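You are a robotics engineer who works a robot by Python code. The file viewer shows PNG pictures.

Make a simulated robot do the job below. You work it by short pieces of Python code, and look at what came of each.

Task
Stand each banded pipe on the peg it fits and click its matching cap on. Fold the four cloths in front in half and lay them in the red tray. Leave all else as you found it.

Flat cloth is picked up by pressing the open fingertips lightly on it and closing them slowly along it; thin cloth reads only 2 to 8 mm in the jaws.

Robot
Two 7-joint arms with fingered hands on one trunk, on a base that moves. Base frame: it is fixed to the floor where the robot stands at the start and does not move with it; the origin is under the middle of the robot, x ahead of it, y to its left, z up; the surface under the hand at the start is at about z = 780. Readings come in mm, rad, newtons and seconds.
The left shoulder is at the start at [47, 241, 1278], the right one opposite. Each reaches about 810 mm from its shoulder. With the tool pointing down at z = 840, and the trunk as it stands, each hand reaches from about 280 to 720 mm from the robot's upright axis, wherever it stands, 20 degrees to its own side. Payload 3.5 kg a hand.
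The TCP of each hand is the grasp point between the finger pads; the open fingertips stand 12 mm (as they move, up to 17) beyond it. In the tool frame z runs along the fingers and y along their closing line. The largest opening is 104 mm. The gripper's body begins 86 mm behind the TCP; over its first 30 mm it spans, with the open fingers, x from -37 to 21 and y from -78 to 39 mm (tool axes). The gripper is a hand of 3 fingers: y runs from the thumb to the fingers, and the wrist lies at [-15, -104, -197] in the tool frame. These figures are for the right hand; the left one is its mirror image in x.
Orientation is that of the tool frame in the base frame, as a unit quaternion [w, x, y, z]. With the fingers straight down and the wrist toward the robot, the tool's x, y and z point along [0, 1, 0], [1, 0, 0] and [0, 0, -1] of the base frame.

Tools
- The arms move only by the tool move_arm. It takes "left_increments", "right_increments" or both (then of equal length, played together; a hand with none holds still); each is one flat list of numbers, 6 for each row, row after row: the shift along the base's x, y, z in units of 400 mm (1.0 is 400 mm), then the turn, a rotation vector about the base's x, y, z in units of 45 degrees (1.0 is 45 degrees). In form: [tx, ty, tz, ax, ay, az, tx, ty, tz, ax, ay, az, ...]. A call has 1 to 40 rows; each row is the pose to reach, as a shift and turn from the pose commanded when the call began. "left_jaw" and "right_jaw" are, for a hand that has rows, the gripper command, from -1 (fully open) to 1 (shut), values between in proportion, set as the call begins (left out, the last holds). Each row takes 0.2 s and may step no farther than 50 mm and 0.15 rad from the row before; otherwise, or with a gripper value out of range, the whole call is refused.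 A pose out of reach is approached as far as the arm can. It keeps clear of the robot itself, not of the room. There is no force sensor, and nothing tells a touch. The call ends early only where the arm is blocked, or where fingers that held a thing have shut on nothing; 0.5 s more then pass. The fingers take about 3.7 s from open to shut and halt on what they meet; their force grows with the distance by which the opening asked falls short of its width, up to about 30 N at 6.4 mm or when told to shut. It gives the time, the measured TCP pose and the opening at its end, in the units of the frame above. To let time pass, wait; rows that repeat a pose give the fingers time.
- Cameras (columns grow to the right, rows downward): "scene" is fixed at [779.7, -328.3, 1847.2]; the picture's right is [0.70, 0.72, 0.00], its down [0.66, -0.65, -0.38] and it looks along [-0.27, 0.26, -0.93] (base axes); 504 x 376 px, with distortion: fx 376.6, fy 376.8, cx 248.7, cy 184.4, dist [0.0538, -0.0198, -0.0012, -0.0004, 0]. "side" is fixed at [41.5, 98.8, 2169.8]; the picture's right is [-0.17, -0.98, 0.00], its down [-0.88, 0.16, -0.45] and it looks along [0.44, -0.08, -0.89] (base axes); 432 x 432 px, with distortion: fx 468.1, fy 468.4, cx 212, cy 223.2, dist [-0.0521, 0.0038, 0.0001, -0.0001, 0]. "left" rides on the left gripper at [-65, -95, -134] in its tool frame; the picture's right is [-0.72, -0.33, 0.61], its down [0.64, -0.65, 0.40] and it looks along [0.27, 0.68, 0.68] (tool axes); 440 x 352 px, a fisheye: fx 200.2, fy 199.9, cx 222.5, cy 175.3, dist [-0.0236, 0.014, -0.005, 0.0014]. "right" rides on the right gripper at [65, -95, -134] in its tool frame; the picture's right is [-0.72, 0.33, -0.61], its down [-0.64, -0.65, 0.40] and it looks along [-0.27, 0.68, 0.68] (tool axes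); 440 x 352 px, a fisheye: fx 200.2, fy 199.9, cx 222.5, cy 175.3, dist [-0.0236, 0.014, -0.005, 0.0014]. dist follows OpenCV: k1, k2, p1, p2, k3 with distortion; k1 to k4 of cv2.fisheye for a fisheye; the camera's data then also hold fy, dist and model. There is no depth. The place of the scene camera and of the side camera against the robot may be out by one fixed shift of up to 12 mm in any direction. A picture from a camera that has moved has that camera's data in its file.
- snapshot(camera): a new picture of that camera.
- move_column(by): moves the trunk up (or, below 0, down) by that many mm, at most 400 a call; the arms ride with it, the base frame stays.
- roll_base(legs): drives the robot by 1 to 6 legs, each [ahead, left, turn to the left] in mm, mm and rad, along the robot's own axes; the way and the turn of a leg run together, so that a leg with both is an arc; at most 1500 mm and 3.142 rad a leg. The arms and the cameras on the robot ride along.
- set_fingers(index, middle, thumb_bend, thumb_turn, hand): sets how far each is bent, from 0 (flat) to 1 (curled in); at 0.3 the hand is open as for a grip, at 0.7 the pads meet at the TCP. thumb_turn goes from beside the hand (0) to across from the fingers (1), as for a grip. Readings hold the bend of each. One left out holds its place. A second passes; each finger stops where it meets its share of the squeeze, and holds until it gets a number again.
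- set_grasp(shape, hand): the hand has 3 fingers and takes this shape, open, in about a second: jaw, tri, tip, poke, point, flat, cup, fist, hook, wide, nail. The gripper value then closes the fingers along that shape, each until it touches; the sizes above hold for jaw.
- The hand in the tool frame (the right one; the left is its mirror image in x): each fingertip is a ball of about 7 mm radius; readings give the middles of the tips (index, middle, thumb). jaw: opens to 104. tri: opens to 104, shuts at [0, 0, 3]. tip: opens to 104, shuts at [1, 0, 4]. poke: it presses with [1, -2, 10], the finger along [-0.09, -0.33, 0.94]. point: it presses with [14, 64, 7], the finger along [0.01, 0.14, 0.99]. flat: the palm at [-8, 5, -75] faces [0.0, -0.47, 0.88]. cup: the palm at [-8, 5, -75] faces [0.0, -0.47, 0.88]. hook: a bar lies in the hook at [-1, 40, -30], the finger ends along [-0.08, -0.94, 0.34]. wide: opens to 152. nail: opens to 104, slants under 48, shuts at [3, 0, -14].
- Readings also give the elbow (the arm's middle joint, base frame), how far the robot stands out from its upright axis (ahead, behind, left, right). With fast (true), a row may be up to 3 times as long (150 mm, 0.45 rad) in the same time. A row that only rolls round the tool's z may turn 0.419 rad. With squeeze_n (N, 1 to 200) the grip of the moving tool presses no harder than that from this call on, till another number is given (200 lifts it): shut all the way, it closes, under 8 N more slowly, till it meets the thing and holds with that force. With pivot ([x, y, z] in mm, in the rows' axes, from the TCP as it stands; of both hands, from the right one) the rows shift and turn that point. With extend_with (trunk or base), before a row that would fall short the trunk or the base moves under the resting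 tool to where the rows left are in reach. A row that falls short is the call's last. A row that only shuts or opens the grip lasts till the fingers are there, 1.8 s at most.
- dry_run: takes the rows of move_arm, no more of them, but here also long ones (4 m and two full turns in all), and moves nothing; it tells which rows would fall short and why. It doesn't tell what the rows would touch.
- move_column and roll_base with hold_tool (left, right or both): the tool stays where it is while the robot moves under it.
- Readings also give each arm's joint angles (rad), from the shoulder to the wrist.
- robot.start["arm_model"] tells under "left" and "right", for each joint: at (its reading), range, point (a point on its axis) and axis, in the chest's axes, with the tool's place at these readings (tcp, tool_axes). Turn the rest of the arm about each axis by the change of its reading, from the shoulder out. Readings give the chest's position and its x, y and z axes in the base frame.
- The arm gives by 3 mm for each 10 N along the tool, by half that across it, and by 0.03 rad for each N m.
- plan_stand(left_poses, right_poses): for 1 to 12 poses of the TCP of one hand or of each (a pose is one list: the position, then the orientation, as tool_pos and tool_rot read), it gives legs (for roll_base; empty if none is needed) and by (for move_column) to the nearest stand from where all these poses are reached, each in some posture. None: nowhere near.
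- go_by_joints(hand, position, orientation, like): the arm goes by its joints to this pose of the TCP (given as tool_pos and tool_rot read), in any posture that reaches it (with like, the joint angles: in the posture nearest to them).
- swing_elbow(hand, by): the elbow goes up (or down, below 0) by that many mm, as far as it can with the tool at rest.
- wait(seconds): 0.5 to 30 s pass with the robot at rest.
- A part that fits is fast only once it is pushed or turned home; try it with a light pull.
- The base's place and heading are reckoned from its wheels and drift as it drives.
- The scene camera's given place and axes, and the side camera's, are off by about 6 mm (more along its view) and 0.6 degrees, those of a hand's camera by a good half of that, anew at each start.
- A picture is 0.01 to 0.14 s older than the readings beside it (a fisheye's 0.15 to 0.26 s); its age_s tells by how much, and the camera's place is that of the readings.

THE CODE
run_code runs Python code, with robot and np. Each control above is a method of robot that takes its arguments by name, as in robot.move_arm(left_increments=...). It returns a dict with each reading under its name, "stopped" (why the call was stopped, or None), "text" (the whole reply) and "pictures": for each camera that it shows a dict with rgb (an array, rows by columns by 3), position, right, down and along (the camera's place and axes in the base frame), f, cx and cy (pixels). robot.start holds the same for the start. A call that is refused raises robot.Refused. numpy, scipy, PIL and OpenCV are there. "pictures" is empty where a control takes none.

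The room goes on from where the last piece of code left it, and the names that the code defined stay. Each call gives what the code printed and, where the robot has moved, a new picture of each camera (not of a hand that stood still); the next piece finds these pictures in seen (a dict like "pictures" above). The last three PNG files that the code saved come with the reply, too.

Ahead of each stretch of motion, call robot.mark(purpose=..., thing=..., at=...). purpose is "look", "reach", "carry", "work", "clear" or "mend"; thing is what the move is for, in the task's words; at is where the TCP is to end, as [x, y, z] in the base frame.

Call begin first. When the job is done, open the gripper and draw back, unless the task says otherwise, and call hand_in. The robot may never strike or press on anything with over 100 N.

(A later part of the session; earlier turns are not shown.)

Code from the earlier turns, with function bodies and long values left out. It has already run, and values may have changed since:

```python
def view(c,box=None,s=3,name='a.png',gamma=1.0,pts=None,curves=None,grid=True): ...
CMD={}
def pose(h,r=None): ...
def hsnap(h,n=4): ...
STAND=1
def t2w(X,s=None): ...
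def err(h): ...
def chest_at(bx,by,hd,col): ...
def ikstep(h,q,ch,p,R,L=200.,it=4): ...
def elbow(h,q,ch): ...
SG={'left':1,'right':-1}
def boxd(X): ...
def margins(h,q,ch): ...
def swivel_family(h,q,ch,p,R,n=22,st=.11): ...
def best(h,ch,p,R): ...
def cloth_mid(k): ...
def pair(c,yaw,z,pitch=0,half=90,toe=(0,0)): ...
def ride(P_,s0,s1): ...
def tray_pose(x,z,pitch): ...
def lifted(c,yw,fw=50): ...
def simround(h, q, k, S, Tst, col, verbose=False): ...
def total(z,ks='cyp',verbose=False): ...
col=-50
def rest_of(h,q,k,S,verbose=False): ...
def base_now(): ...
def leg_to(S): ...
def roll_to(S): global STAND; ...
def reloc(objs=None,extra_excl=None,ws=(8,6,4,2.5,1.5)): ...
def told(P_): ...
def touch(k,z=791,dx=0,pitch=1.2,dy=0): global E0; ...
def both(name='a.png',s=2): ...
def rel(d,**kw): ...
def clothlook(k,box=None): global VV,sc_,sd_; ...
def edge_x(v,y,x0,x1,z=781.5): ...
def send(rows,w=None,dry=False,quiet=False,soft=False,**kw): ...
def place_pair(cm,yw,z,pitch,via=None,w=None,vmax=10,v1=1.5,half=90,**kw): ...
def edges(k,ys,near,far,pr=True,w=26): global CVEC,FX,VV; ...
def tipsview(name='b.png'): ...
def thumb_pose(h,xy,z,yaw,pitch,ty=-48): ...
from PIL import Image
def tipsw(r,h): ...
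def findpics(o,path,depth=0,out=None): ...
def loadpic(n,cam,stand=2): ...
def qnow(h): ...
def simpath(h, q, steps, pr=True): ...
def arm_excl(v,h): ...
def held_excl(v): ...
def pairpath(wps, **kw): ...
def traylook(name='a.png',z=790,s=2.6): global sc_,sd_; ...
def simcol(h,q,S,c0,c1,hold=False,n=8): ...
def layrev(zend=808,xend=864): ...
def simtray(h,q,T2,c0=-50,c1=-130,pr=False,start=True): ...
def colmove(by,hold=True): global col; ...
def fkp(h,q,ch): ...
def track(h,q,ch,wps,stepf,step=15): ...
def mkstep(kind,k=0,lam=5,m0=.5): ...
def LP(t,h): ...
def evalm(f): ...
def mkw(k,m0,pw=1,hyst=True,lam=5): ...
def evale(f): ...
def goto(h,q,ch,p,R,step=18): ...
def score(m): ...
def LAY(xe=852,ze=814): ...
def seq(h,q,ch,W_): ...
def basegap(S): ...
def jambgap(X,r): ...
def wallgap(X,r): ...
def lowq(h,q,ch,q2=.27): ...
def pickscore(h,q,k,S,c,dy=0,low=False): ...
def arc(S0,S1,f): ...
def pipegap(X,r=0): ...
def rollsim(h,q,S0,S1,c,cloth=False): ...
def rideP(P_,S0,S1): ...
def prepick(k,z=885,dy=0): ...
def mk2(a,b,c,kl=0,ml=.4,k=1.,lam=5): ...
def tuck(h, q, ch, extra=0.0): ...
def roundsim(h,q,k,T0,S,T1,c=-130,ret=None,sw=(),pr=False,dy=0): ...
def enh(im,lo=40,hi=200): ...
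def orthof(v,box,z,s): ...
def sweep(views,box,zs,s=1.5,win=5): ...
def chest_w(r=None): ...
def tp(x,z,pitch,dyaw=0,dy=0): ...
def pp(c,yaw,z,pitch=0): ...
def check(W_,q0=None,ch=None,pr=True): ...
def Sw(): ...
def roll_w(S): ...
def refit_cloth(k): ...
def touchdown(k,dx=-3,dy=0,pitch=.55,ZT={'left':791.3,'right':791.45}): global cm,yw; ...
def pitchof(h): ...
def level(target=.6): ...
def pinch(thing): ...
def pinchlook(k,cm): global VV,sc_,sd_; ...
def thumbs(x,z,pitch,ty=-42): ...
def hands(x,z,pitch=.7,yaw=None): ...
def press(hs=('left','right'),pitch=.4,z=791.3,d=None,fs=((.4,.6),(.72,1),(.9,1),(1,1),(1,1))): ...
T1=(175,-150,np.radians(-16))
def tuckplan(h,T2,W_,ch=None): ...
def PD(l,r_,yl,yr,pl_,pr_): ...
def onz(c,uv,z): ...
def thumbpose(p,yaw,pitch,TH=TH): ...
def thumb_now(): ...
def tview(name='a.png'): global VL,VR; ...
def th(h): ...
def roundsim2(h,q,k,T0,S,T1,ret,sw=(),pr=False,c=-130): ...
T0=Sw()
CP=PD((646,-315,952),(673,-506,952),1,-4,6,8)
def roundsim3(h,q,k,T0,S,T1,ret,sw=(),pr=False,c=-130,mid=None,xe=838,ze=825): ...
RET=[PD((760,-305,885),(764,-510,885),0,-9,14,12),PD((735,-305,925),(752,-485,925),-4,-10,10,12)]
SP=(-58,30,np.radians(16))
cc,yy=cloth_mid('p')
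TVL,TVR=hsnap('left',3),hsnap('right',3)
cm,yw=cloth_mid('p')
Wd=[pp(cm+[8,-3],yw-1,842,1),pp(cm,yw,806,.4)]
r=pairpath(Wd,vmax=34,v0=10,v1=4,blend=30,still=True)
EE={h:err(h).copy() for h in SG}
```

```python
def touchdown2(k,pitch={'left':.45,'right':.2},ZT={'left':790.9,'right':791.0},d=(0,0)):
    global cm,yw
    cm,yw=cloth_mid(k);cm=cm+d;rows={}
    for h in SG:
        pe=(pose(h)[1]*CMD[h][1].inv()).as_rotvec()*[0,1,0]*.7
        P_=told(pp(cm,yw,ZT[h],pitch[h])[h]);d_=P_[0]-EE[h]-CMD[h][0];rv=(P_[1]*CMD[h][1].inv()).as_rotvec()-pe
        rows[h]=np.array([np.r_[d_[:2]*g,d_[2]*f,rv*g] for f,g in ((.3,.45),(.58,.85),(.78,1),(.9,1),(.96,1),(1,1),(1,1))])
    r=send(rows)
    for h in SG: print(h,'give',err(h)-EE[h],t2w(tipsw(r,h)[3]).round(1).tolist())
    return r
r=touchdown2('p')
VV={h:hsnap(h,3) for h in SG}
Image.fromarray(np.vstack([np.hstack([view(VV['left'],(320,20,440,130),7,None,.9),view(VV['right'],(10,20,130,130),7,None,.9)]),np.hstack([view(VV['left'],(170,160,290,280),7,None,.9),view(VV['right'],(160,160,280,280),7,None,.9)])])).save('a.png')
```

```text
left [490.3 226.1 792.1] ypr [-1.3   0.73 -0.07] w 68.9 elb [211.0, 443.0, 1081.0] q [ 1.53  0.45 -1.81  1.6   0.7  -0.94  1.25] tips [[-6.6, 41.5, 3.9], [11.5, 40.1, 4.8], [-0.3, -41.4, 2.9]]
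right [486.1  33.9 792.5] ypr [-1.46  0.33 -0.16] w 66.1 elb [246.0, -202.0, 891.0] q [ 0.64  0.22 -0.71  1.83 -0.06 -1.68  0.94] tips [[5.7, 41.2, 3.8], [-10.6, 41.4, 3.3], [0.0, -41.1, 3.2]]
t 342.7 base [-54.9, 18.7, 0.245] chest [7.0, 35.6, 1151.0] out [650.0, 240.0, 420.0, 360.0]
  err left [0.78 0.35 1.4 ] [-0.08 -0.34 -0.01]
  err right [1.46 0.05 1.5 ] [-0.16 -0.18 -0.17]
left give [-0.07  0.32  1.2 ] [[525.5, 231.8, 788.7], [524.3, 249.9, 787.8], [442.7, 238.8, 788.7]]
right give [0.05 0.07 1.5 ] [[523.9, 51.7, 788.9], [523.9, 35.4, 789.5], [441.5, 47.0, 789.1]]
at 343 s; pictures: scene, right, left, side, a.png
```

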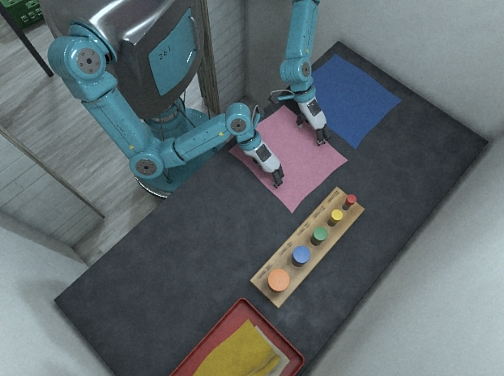

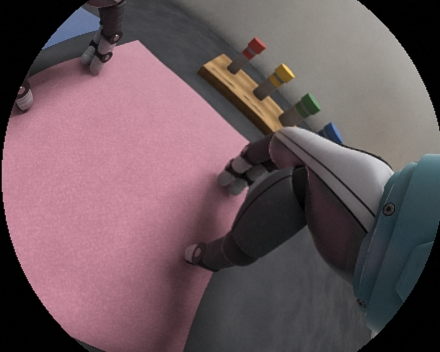

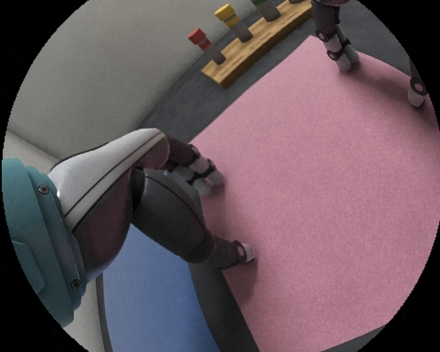

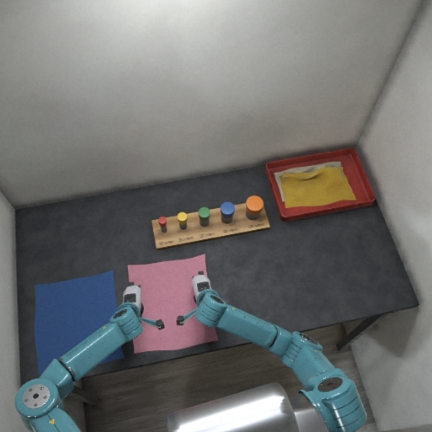

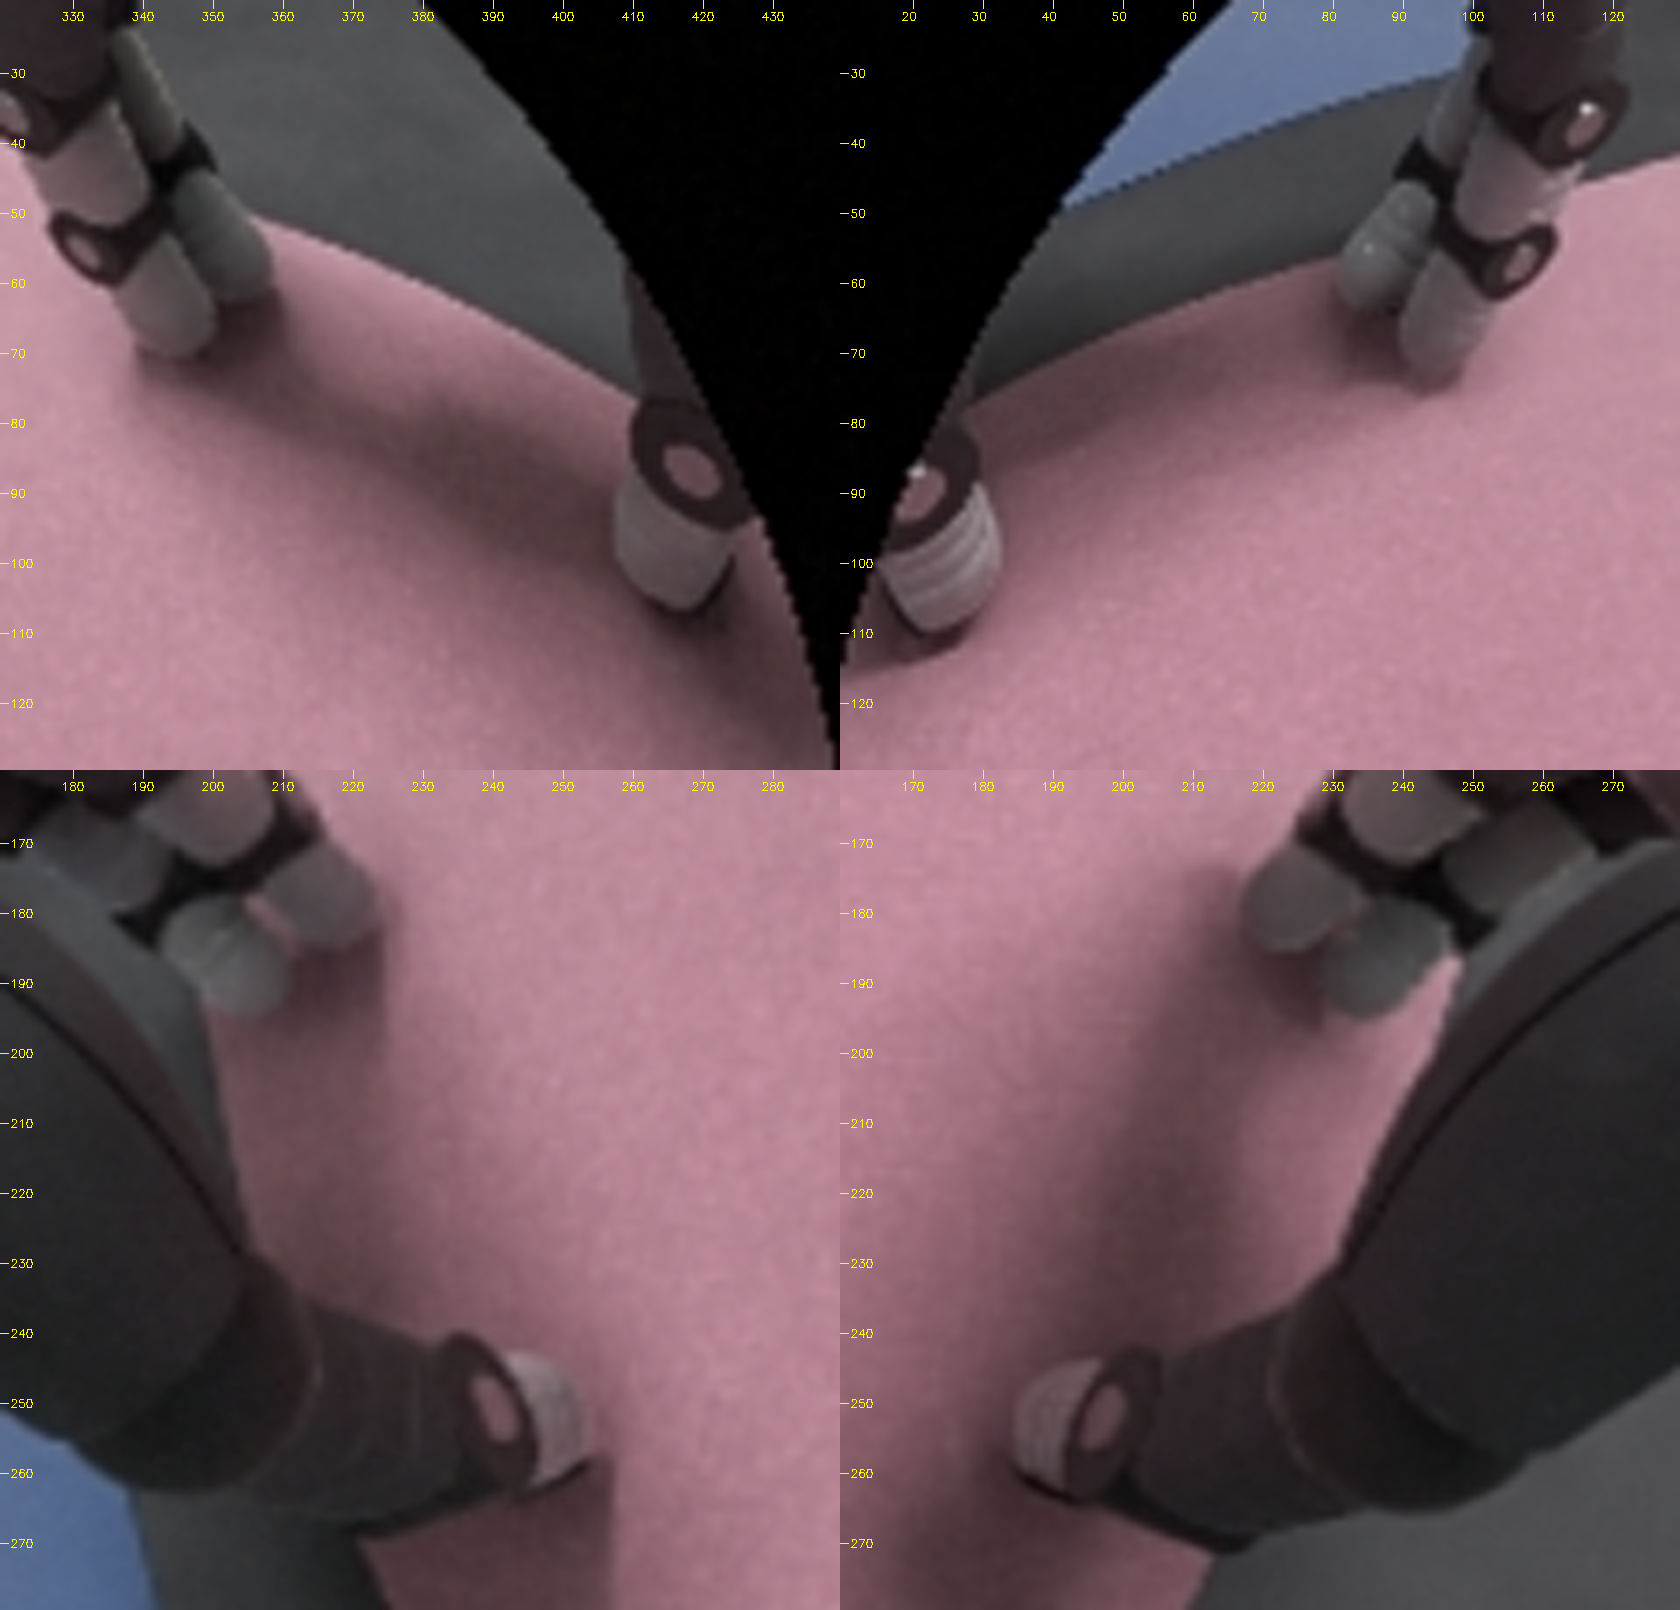

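```python
r=send({'left':np.array([[0,0,-.45,0,np.radians(-.08),0]]),'right':np.array([[0,0,-.15,0,0,0]])})
for h in SG: print(h,'give',err(h)-EE[h],pitchof(h))
r=pinch('pink cloth')
pinchlook('p',cm)
```

```text
left [490.3 226.2 792.1] ypr [-1.3   0.73 -0.07] w 69.1 elb [211.0, 443.0, 1081.0] q [ 1.53  0.45 -1.81  1.6   0.7  -0.94  1.25] tips [[-6.6, 41.5, 3.9], [11.5, 40.1, 4.8], [-0.3, -41.4, 2.9]]
right [486.   33.9 792.4] ypr [-1.46  0.33 -0.16] w 66.2 elb [245.0, -203.0, 891.0] q [ 0.64  0.22 -0.71  1.84 -0.07 -1.68  0.94] tips [[5.7, 41.2, 3.8], [-10.6, 41.4, 3.3], [0.0, -41.1, 3.2]]
t 343.0 base [-54.9, 18.7, 0.245] chest [7.1, 35.6, 1151.0] out [650.0, 240.0, 420.0, 360.0]
  err left [0.78 0.45 1.85] [-0.08 -0.26 -0.01]
  err right [1.36 0.05 1.55] [-0.16 -0.18 -0.17]
left give [-0.07  0.42  1.65] 0.7301796984810673
right give [-0.05  0.07  1.55] 0.3261717408255766
left [490.8 225.4 791.6] ypr [-1.46  0.73 -0.07] w 12.2 elb [211.0, 443.0, 1080.0] q [ 1.53  0.45 -1.81  1.59  0.7  -0.93  1.25] tips [[-5.8, 13.9, 3.8], [11.1, 0.7, 3.3], [-0.8, -13.7, 1.8]]
right [485.3  33.8 792.1] ypr [-1.46  0.   -0.16] w 0.7 elb [245.0, -202.0, 891.0] q [ 0.64  0.22 -0.71  1.84 -0.06 -1.68  0.94] tips [[6.0, -3.7, 2.6], [-11.2, 3.4, 2.7], [-0.5, -14.7, 2.8]]
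t 346.9 base [-54.9, 18.7, 0.245] chest [7.2, 35.5, 1150.9] out [620.0, 240.0, 410.0, 360.0]
  err left [ 1.28 -0.35  1.35] [-0.08 -0.26 -0.17]
  err right [ 0.66 -0.05  1.25] [-0.16  0.14 -0.17]
left [[498.4, 232.1, 788.0], [485.4, 249.1, 788.3], [470.8, 237.4, 789.6]]
right [[478.1, 52.4, 789.5], [485.1, 35.2, 789.4], [467.1, 46.1, 789.3]]
at 347 s; pictures: scene, right, left, side, a.png, b.png
```

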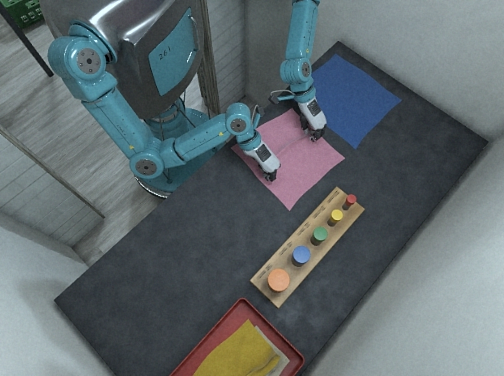

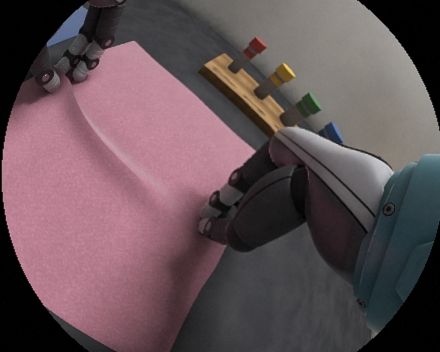

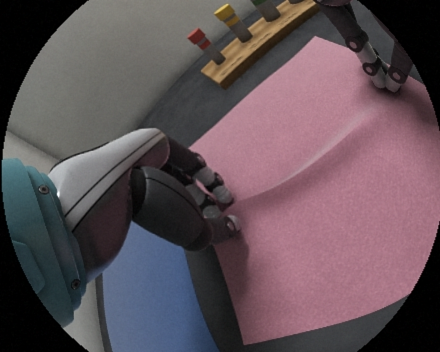

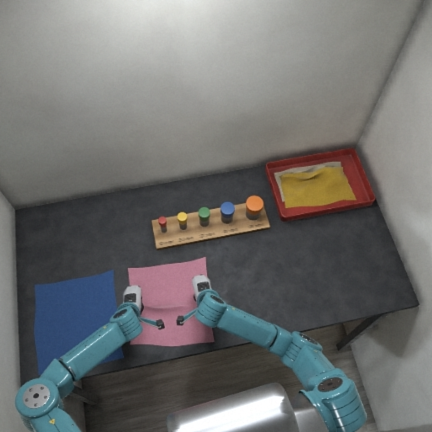

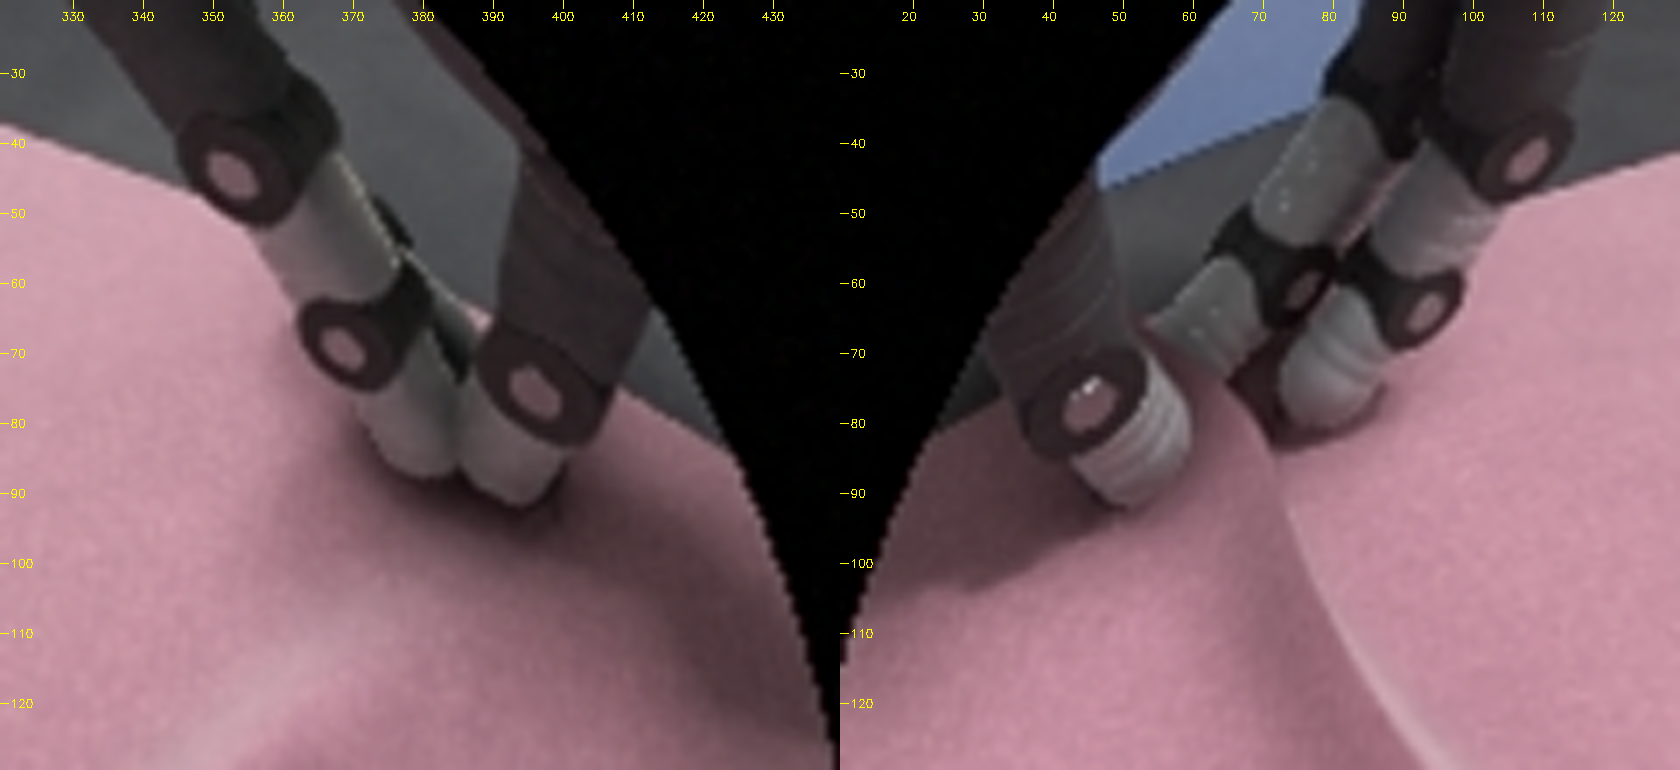

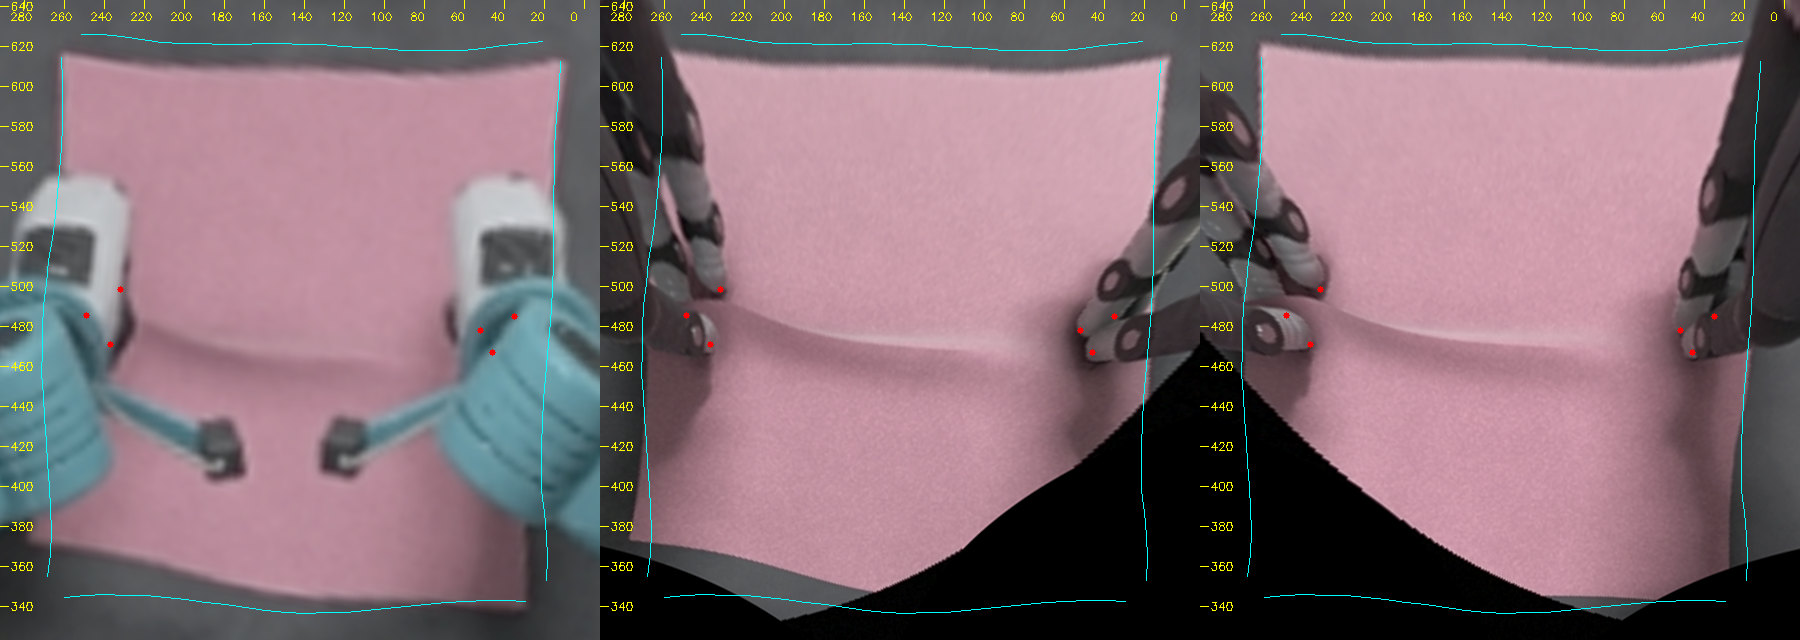

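```python
robot.mark(purpose='mend',thing='pink cloth',at=[float(x) for x in CMD['right'][0]])
r=send({'right':np.array([[0,0,5,0,0,0],[0,0,12,0,0,0],[0,0,20,0,0,0]])},soft=True)
r=send({'right':np.zeros((1,6))},{'right':68},soft=True)
pinchlook('p',cm)
```

```text
!! ['stopped in row 2 (right hand): the held thing left the tool; the commanded pose is now the measured one'] stopped in row 2 (right hand): the held thing left the tool; the commanded pose is now the measured one
STOPPED stopped in row 2 (right hand): the held thing left the tool; the commanded pose is now the measured one
right [486.2  33.9 801.9] ypr [-1.46  0.08 -0.08] w 0.0 elb [249.0, -201.0, 893.0] q [ 0.66  0.22 -0.7   1.85 -0.06 -1.7   0.93] tips [[6.5, 2.4, 3.4], [-10.4, 1.2, 2.3], [0.0, -7.0, 3.3]]
t 348.3 base [-54.9, 18.7, 0.245] chest [7.4, 35.6, 1150.9] out [620.0, 240.0, 410.0, 350.0]
  err right [ 1.56  0.05 -8.95] [-0.08  0.06 -0.17]
right [486.2  33.9 801.8] ypr [-1.46  0.08 -0.08] w 67.7 elb [249.0, -201.0, 893.0] q [ 0.66  0.22 -0.7   1.85 -0.06 -1.7   0.93] tips [[5.9, 41.1, 3.7], [-11.1, 40.9, 3.9], [0.4, -42.1, 3.4]]
t 349.8 base [-54.9, 18.7, 0.245] chest [7.5, 35.6, 1150.9] out [620.0, 240.0, 410.0, 350.0]
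  err right [ 0.   0.  -0.1] [0. 0. 0.]
left [[494.8, 232.3, 789.9], [485.6, 248.9, 788.1], [474.2, 239.7, 790.3]]
right [[523.8, 52.0, 798.2], [523.5, 35.0, 798.0], [440.6, 47.4, 798.3]]
at 350 s; pictures: scene, right, left, side, a.png, b.png
```

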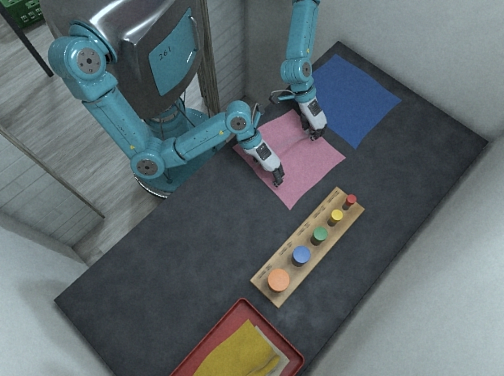

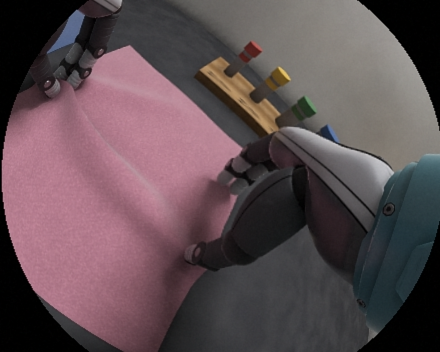

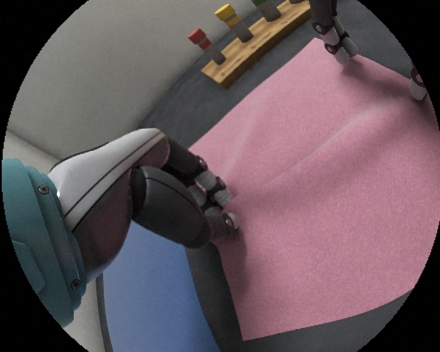

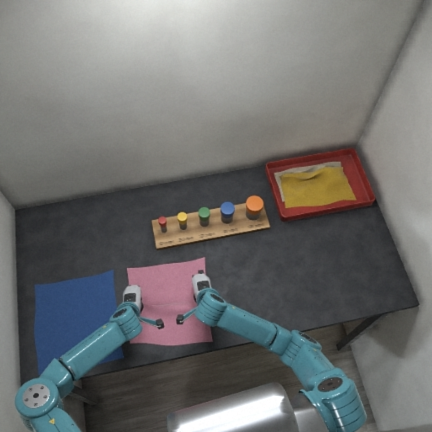

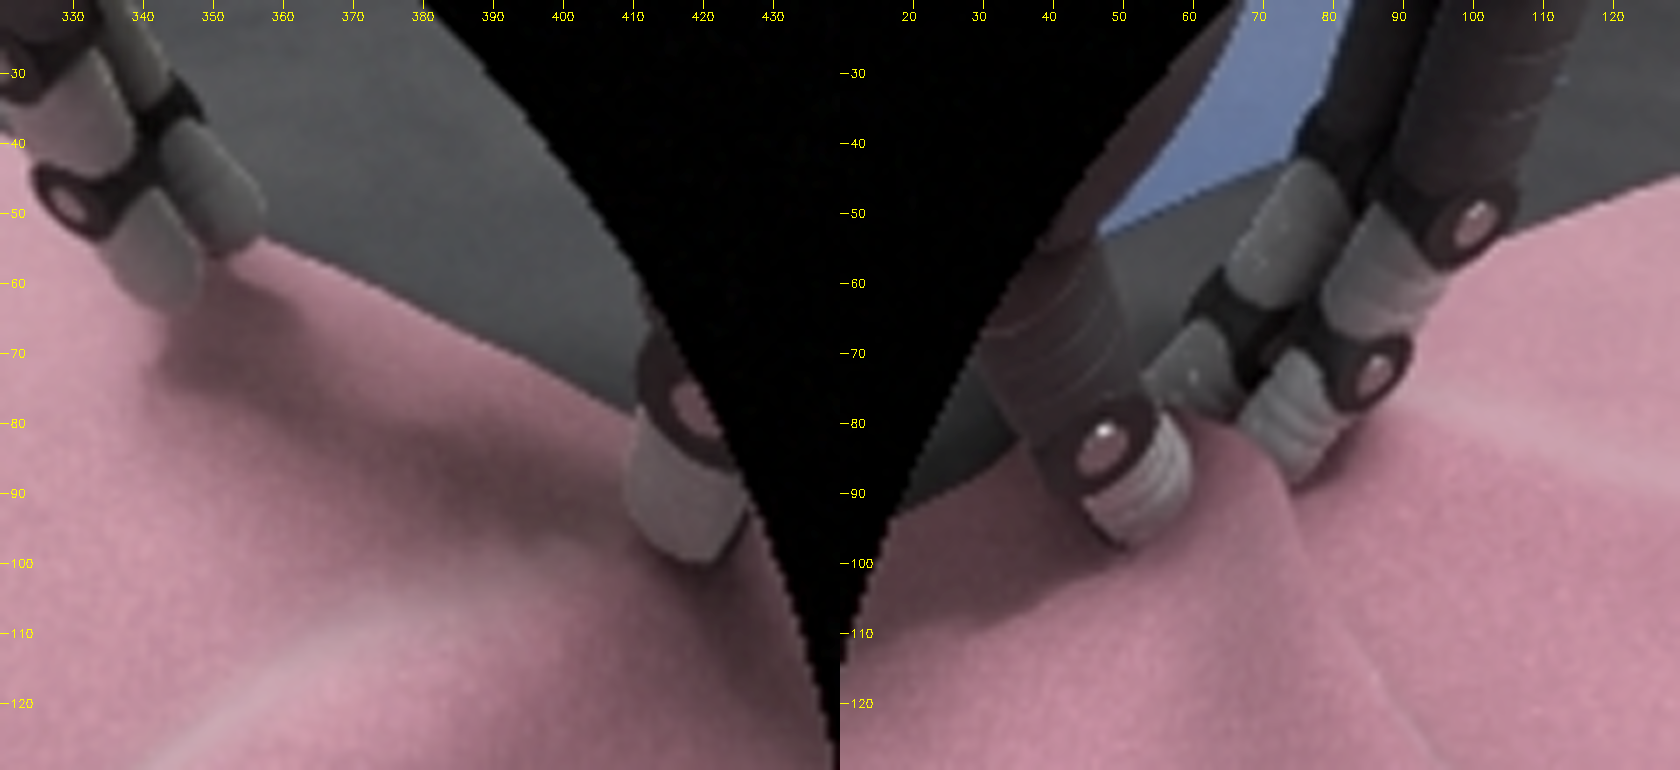

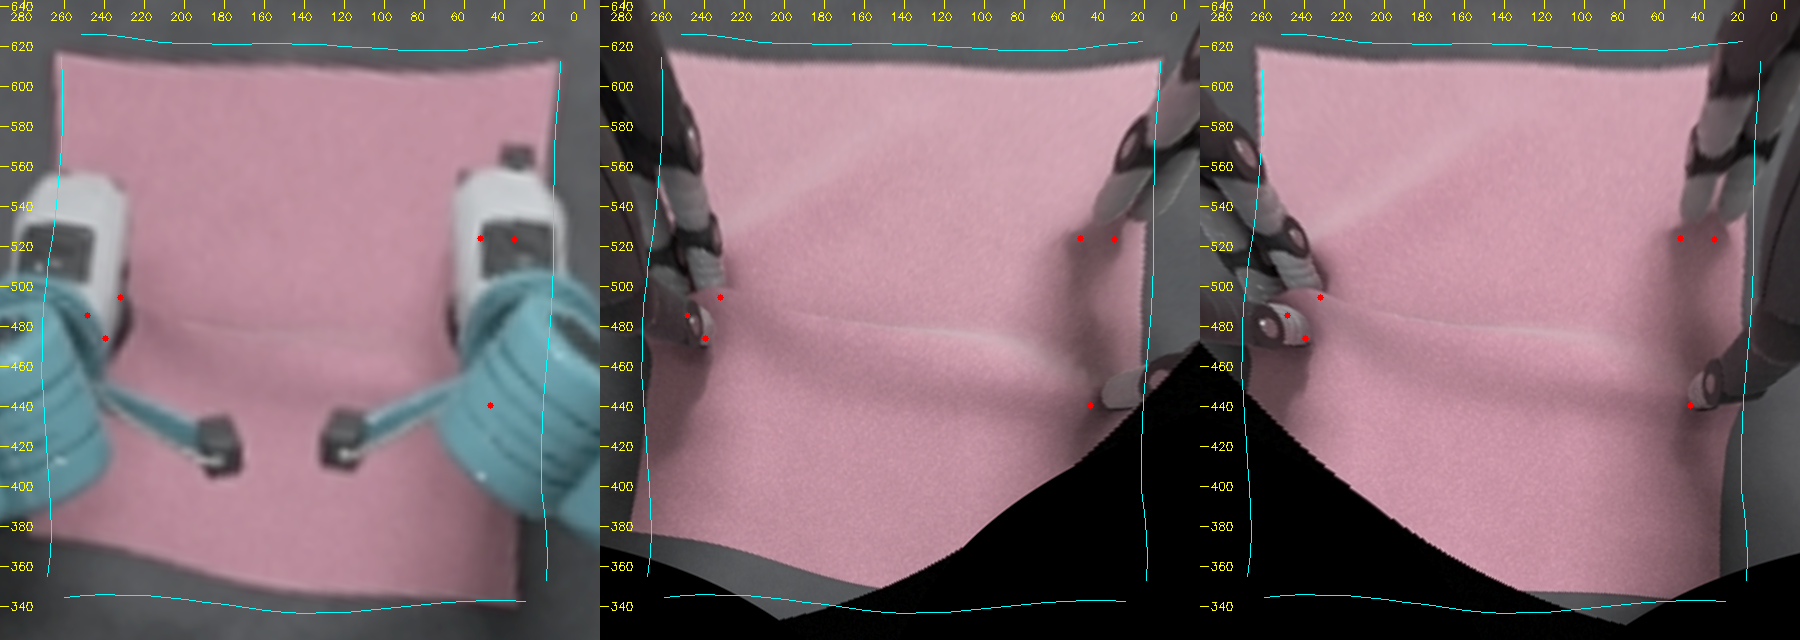

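```python
EE['right']=err('right').copy();p0=pose('right')[0]
d=np.array([0,4,791.45-p0[2]]);dp=np.radians(pitchof('right')-.55)
rows=np.array([np.r_[d[:2]*g,d[2]*f,0,dp*g,0] for f,g in ((.35,.6),(.65,1),(.85,1),(.95,1),(1,1),(1,1))])
r=send({'right':rows});print('give',err('right')-EE['right'],pitchof('right'),t2w(tipsw(r,'right')[3]).round(1).tolist())
pinchlook('p',cm)
```

```text
right [485.5  38.5 792.3] ypr [-1.46  0.41 -0.08] w 67.7 elb [245.0, -199.0, 890.0] q [ 0.64  0.21 -0.71  1.83 -0.08 -1.68  0.95] tips [[5.9, 41.1, 3.7], [-11.1, 40.9, 3.9], [0.4, -42.1, 3.4]]
t 351.1 base [-54.9, 18.7, 0.245] chest [7.3, 35.6, 1150.9] out [620.0, 240.0, 410.0, 350.0]
  err right [-0.7   0.6   0.75] [-0.    0.14  0.  ]
give [-0.7   0.6   0.85] 0.4061674698960992 [[523.1, 56.5, 788.9], [522.7, 39.5, 788.7], [439.8, 52.0, 788.6]]
left [[494.8, 232.3, 789.9], [485.6, 248.9, 788.1], [474.2, 239.7, 790.3]]
right [[523.1, 56.5, 788.9], [522.7, 39.5, 788.7], [439.8, 52.0, 788.6]]
at 351 s; pictures: scene, right, side, a.png, b.png
```

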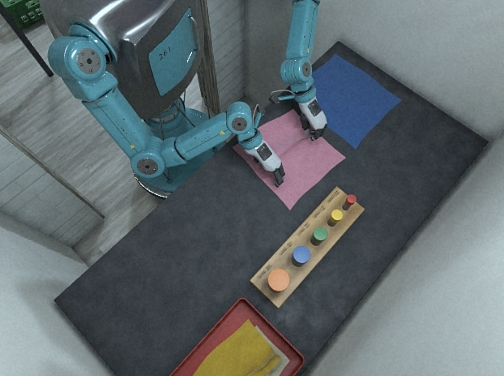

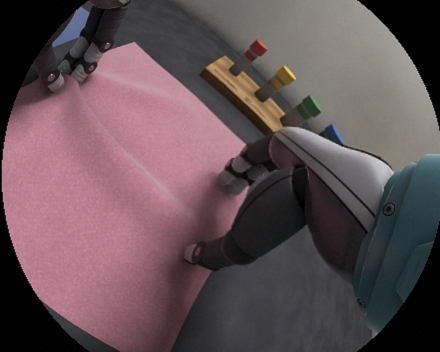

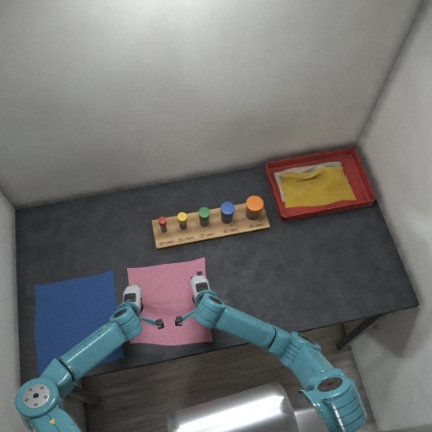

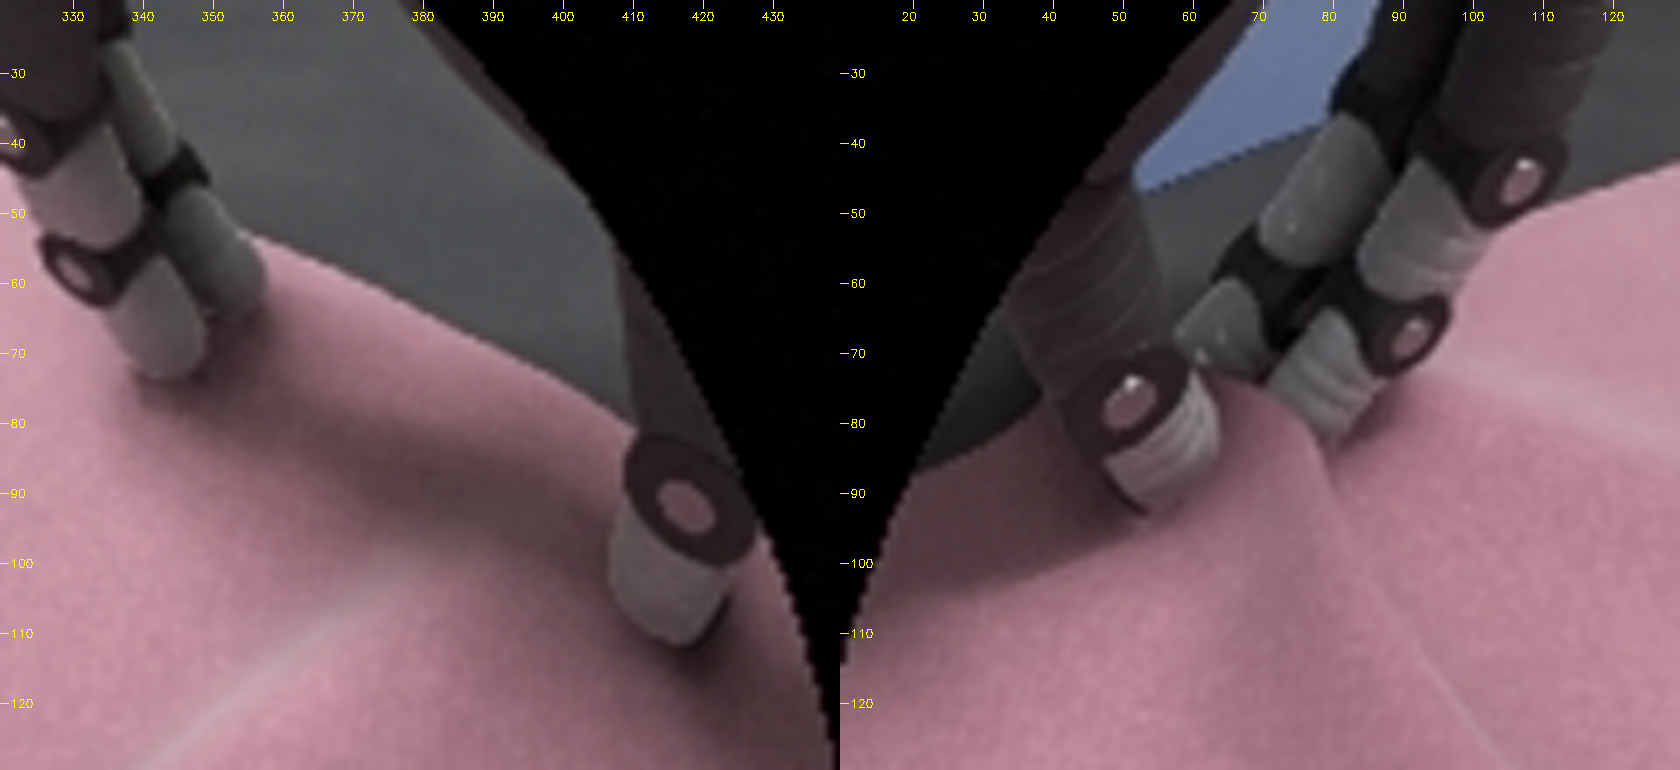

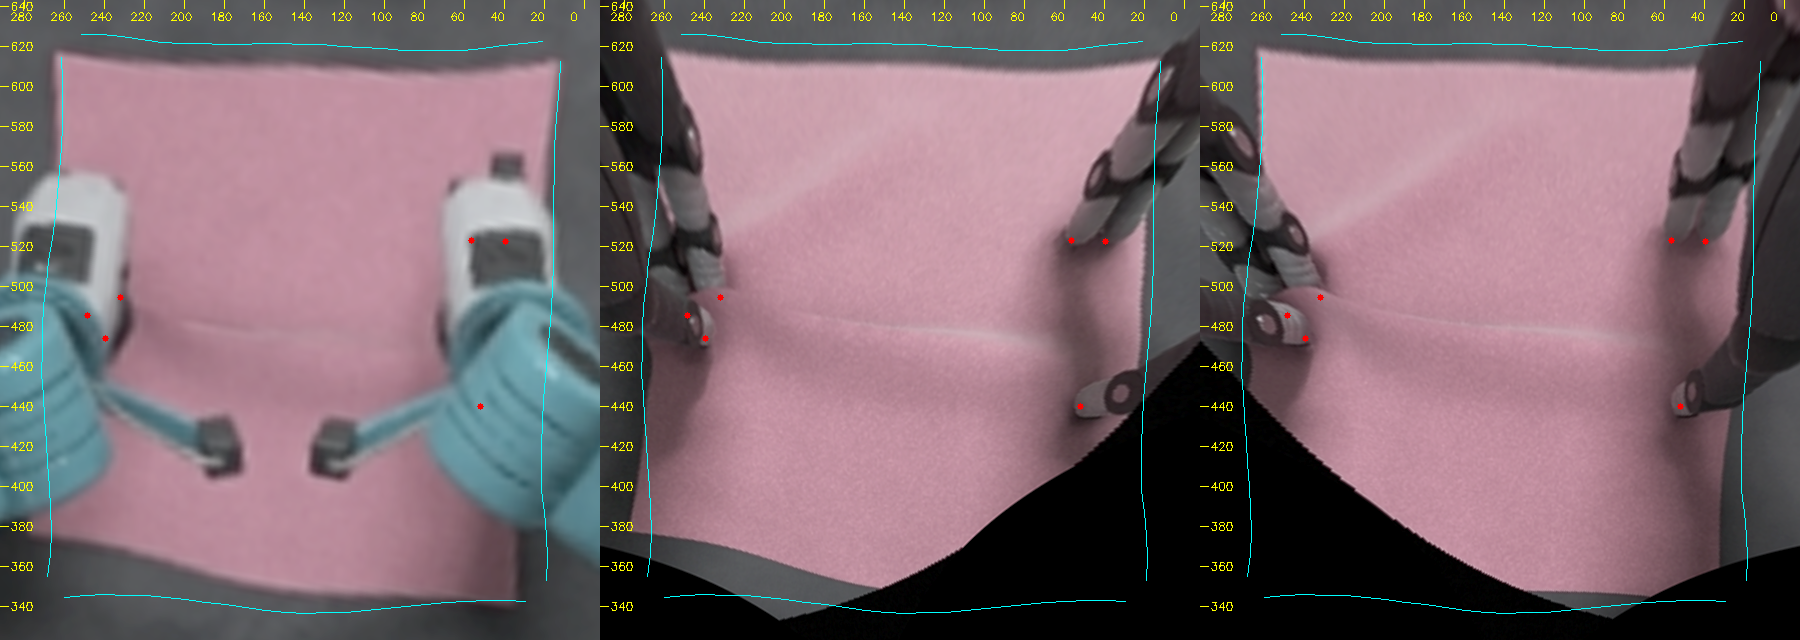

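```python
robot.mark(purpose='work',thing='pink cloth',at=[float(x) for x in CMD['right'][0]])
r=send({'right':np.zeros((1,6))},{'right':0},soft=True,squeeze_n=6)
pinchlook('p',cm)
```

```text
right [485.5  39.  793.3] ypr [-1.46  0.49  0.01] w 0.0 elb [245.0, -198.0, 890.0] q [ 0.65  0.21 -0.71  1.83 -0.08 -1.68  0.95] tips [[5.7, -1.4, 2.7], [-10.9, 3.0, 3.6], [0.6, -16.1, 3.0]]
t 354.5 base [-54.9, 18.7, 0.245] chest [7.2, 35.7, 1150.9] out [620.0, 240.0, 410.0, 350.0]
  err right [-0.7   1.1   1.75] [0.08 0.06 0.  ]
left [[494.7, 232.3, 790.0], [485.5, 248.9, 788.2], [474.1, 239.7, 790.4]]
right [[480.6, 57.3, 790.6], [484.8, 40.7, 789.7], [465.8, 52.4, 790.2]]
at 355 s; pictures: scene, right, side, a.png, b.png
```

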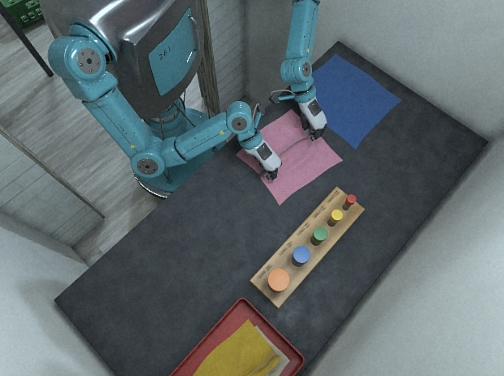

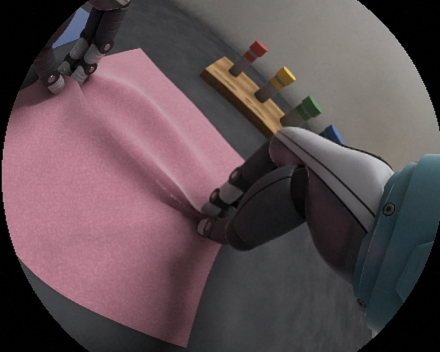

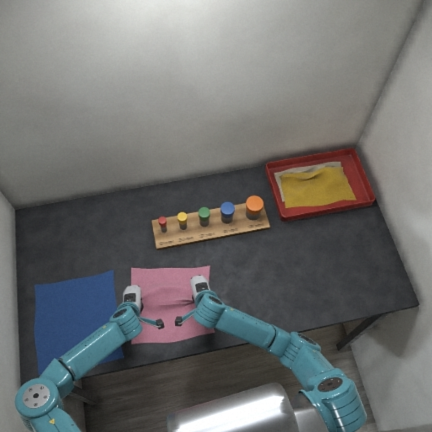

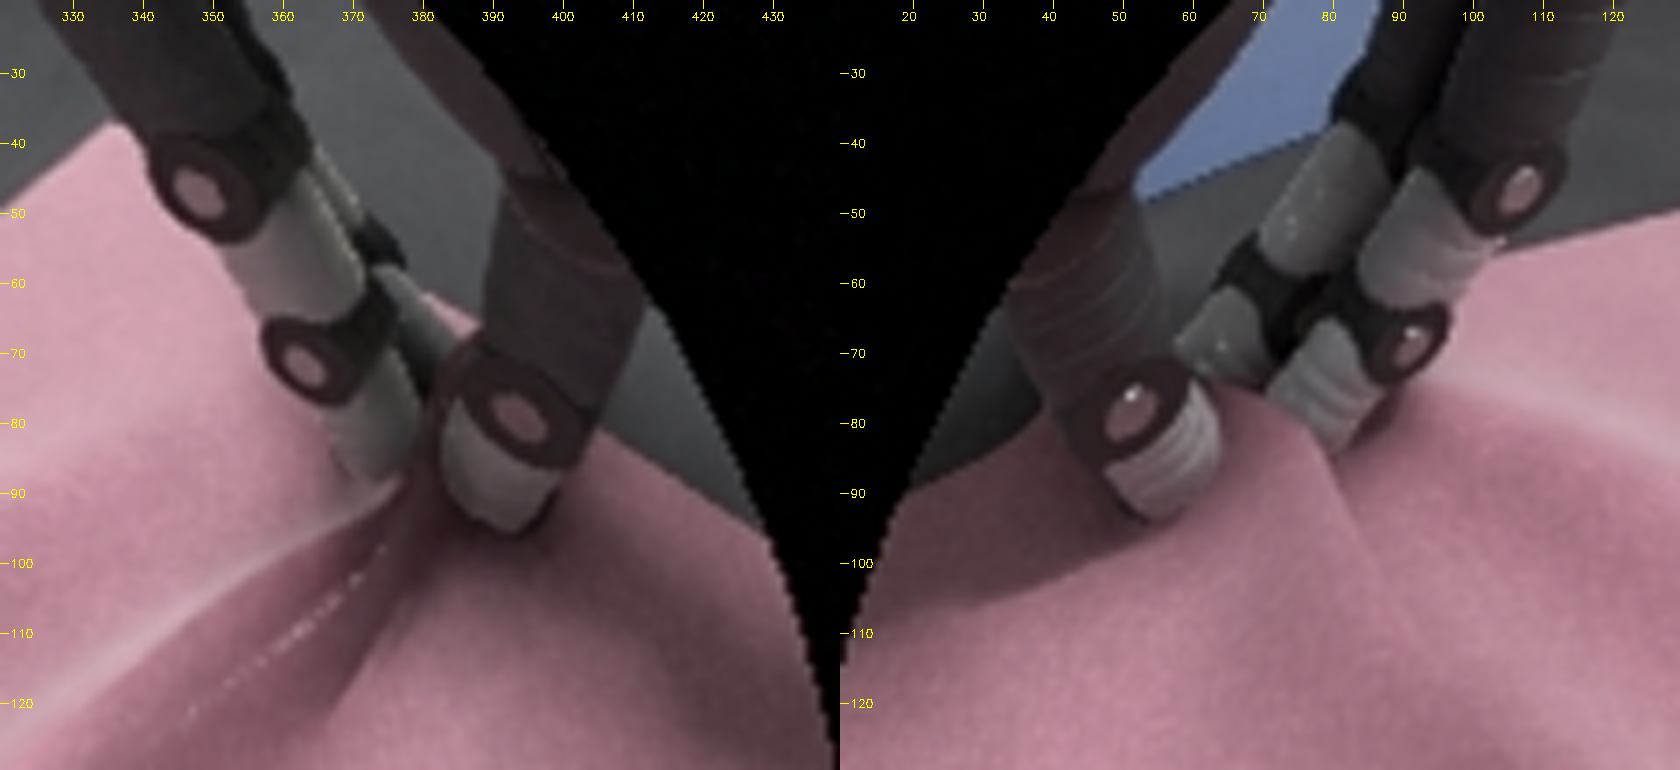

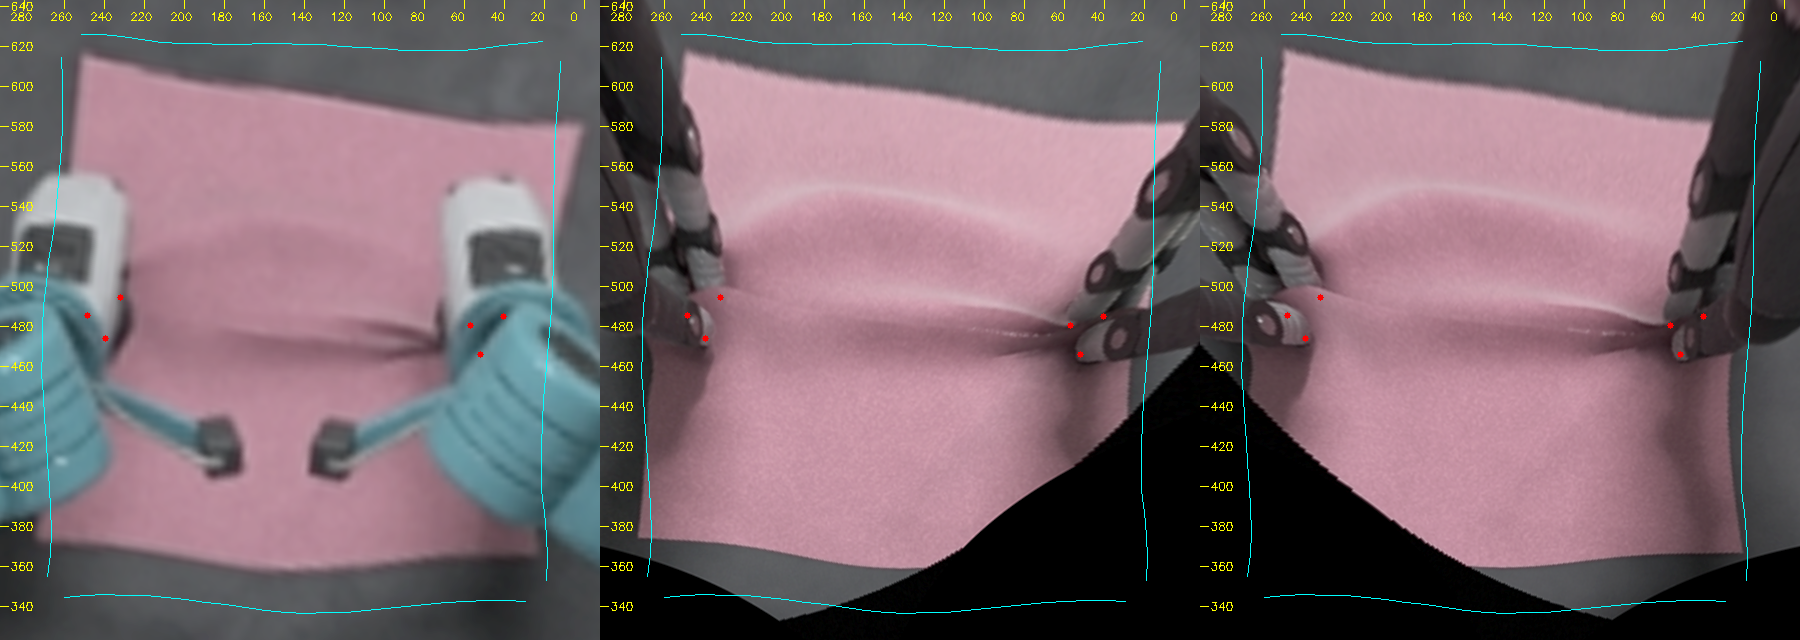

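```python
robot.mark(purpose='work',thing='pink cloth',at=[float(x) for x in told(ride(CP['right'],T1,Sw()))[0]])
zs=np.array([3,9,18,30,44,58,68.])
rows={h:np.array([[0,SG[h]*2.5*z/68,z,0,0,0] for z in zs]) for h in SG}
r=send(rows,soft=True)
pinchlook('p',cm)
```

```text
left [491.1 228.2 860.3] ypr [-1.46  0.49 -0.16] w 5.4 elb [209.0, 455.0, 1116.0] q [ 1.65  0.49 -1.74  1.7   0.85 -1.04  1.18] tips [[-6.6, 9.2, 3.4], [10.2, 0.4, 4.4], [0.9, -10.8, 2.1]]
right [485.9  35.8 859.2] ypr [-1.46  0.49 -0.16] w 0.0 elb [278.0, -195.0, 914.0] q [ 0.78  0.22 -0.71  1.94  0.02 -1.87  0.94] tips [[5.8, 0.4, 2.8], [-11.0, 0.8, 3.7], [0.6, -15.6, 3.0]]
t 356.4 base [-54.9, 18.7, 0.245] chest [7.6, 35.6, 1150.8] out [620.0, 240.0, 420.0, 360.0]
  err left [ 1.58 -0.05  2.05] [-0.16 -0.01 -0.17]
  err right [-0.3   0.4  -0.35] [-0.09  0.06 -0.  ]
left [[493.9, 234.2, 857.0], [485.3, 251.0, 855.9], [474.0, 241.9, 858.1]]
right [[482.8, 54.2, 856.4], [483.1, 37.4, 855.5], [466.8, 49.2, 856.1]]
at 357 s; pictures: scene, right, left, side, a.png, b.png
```

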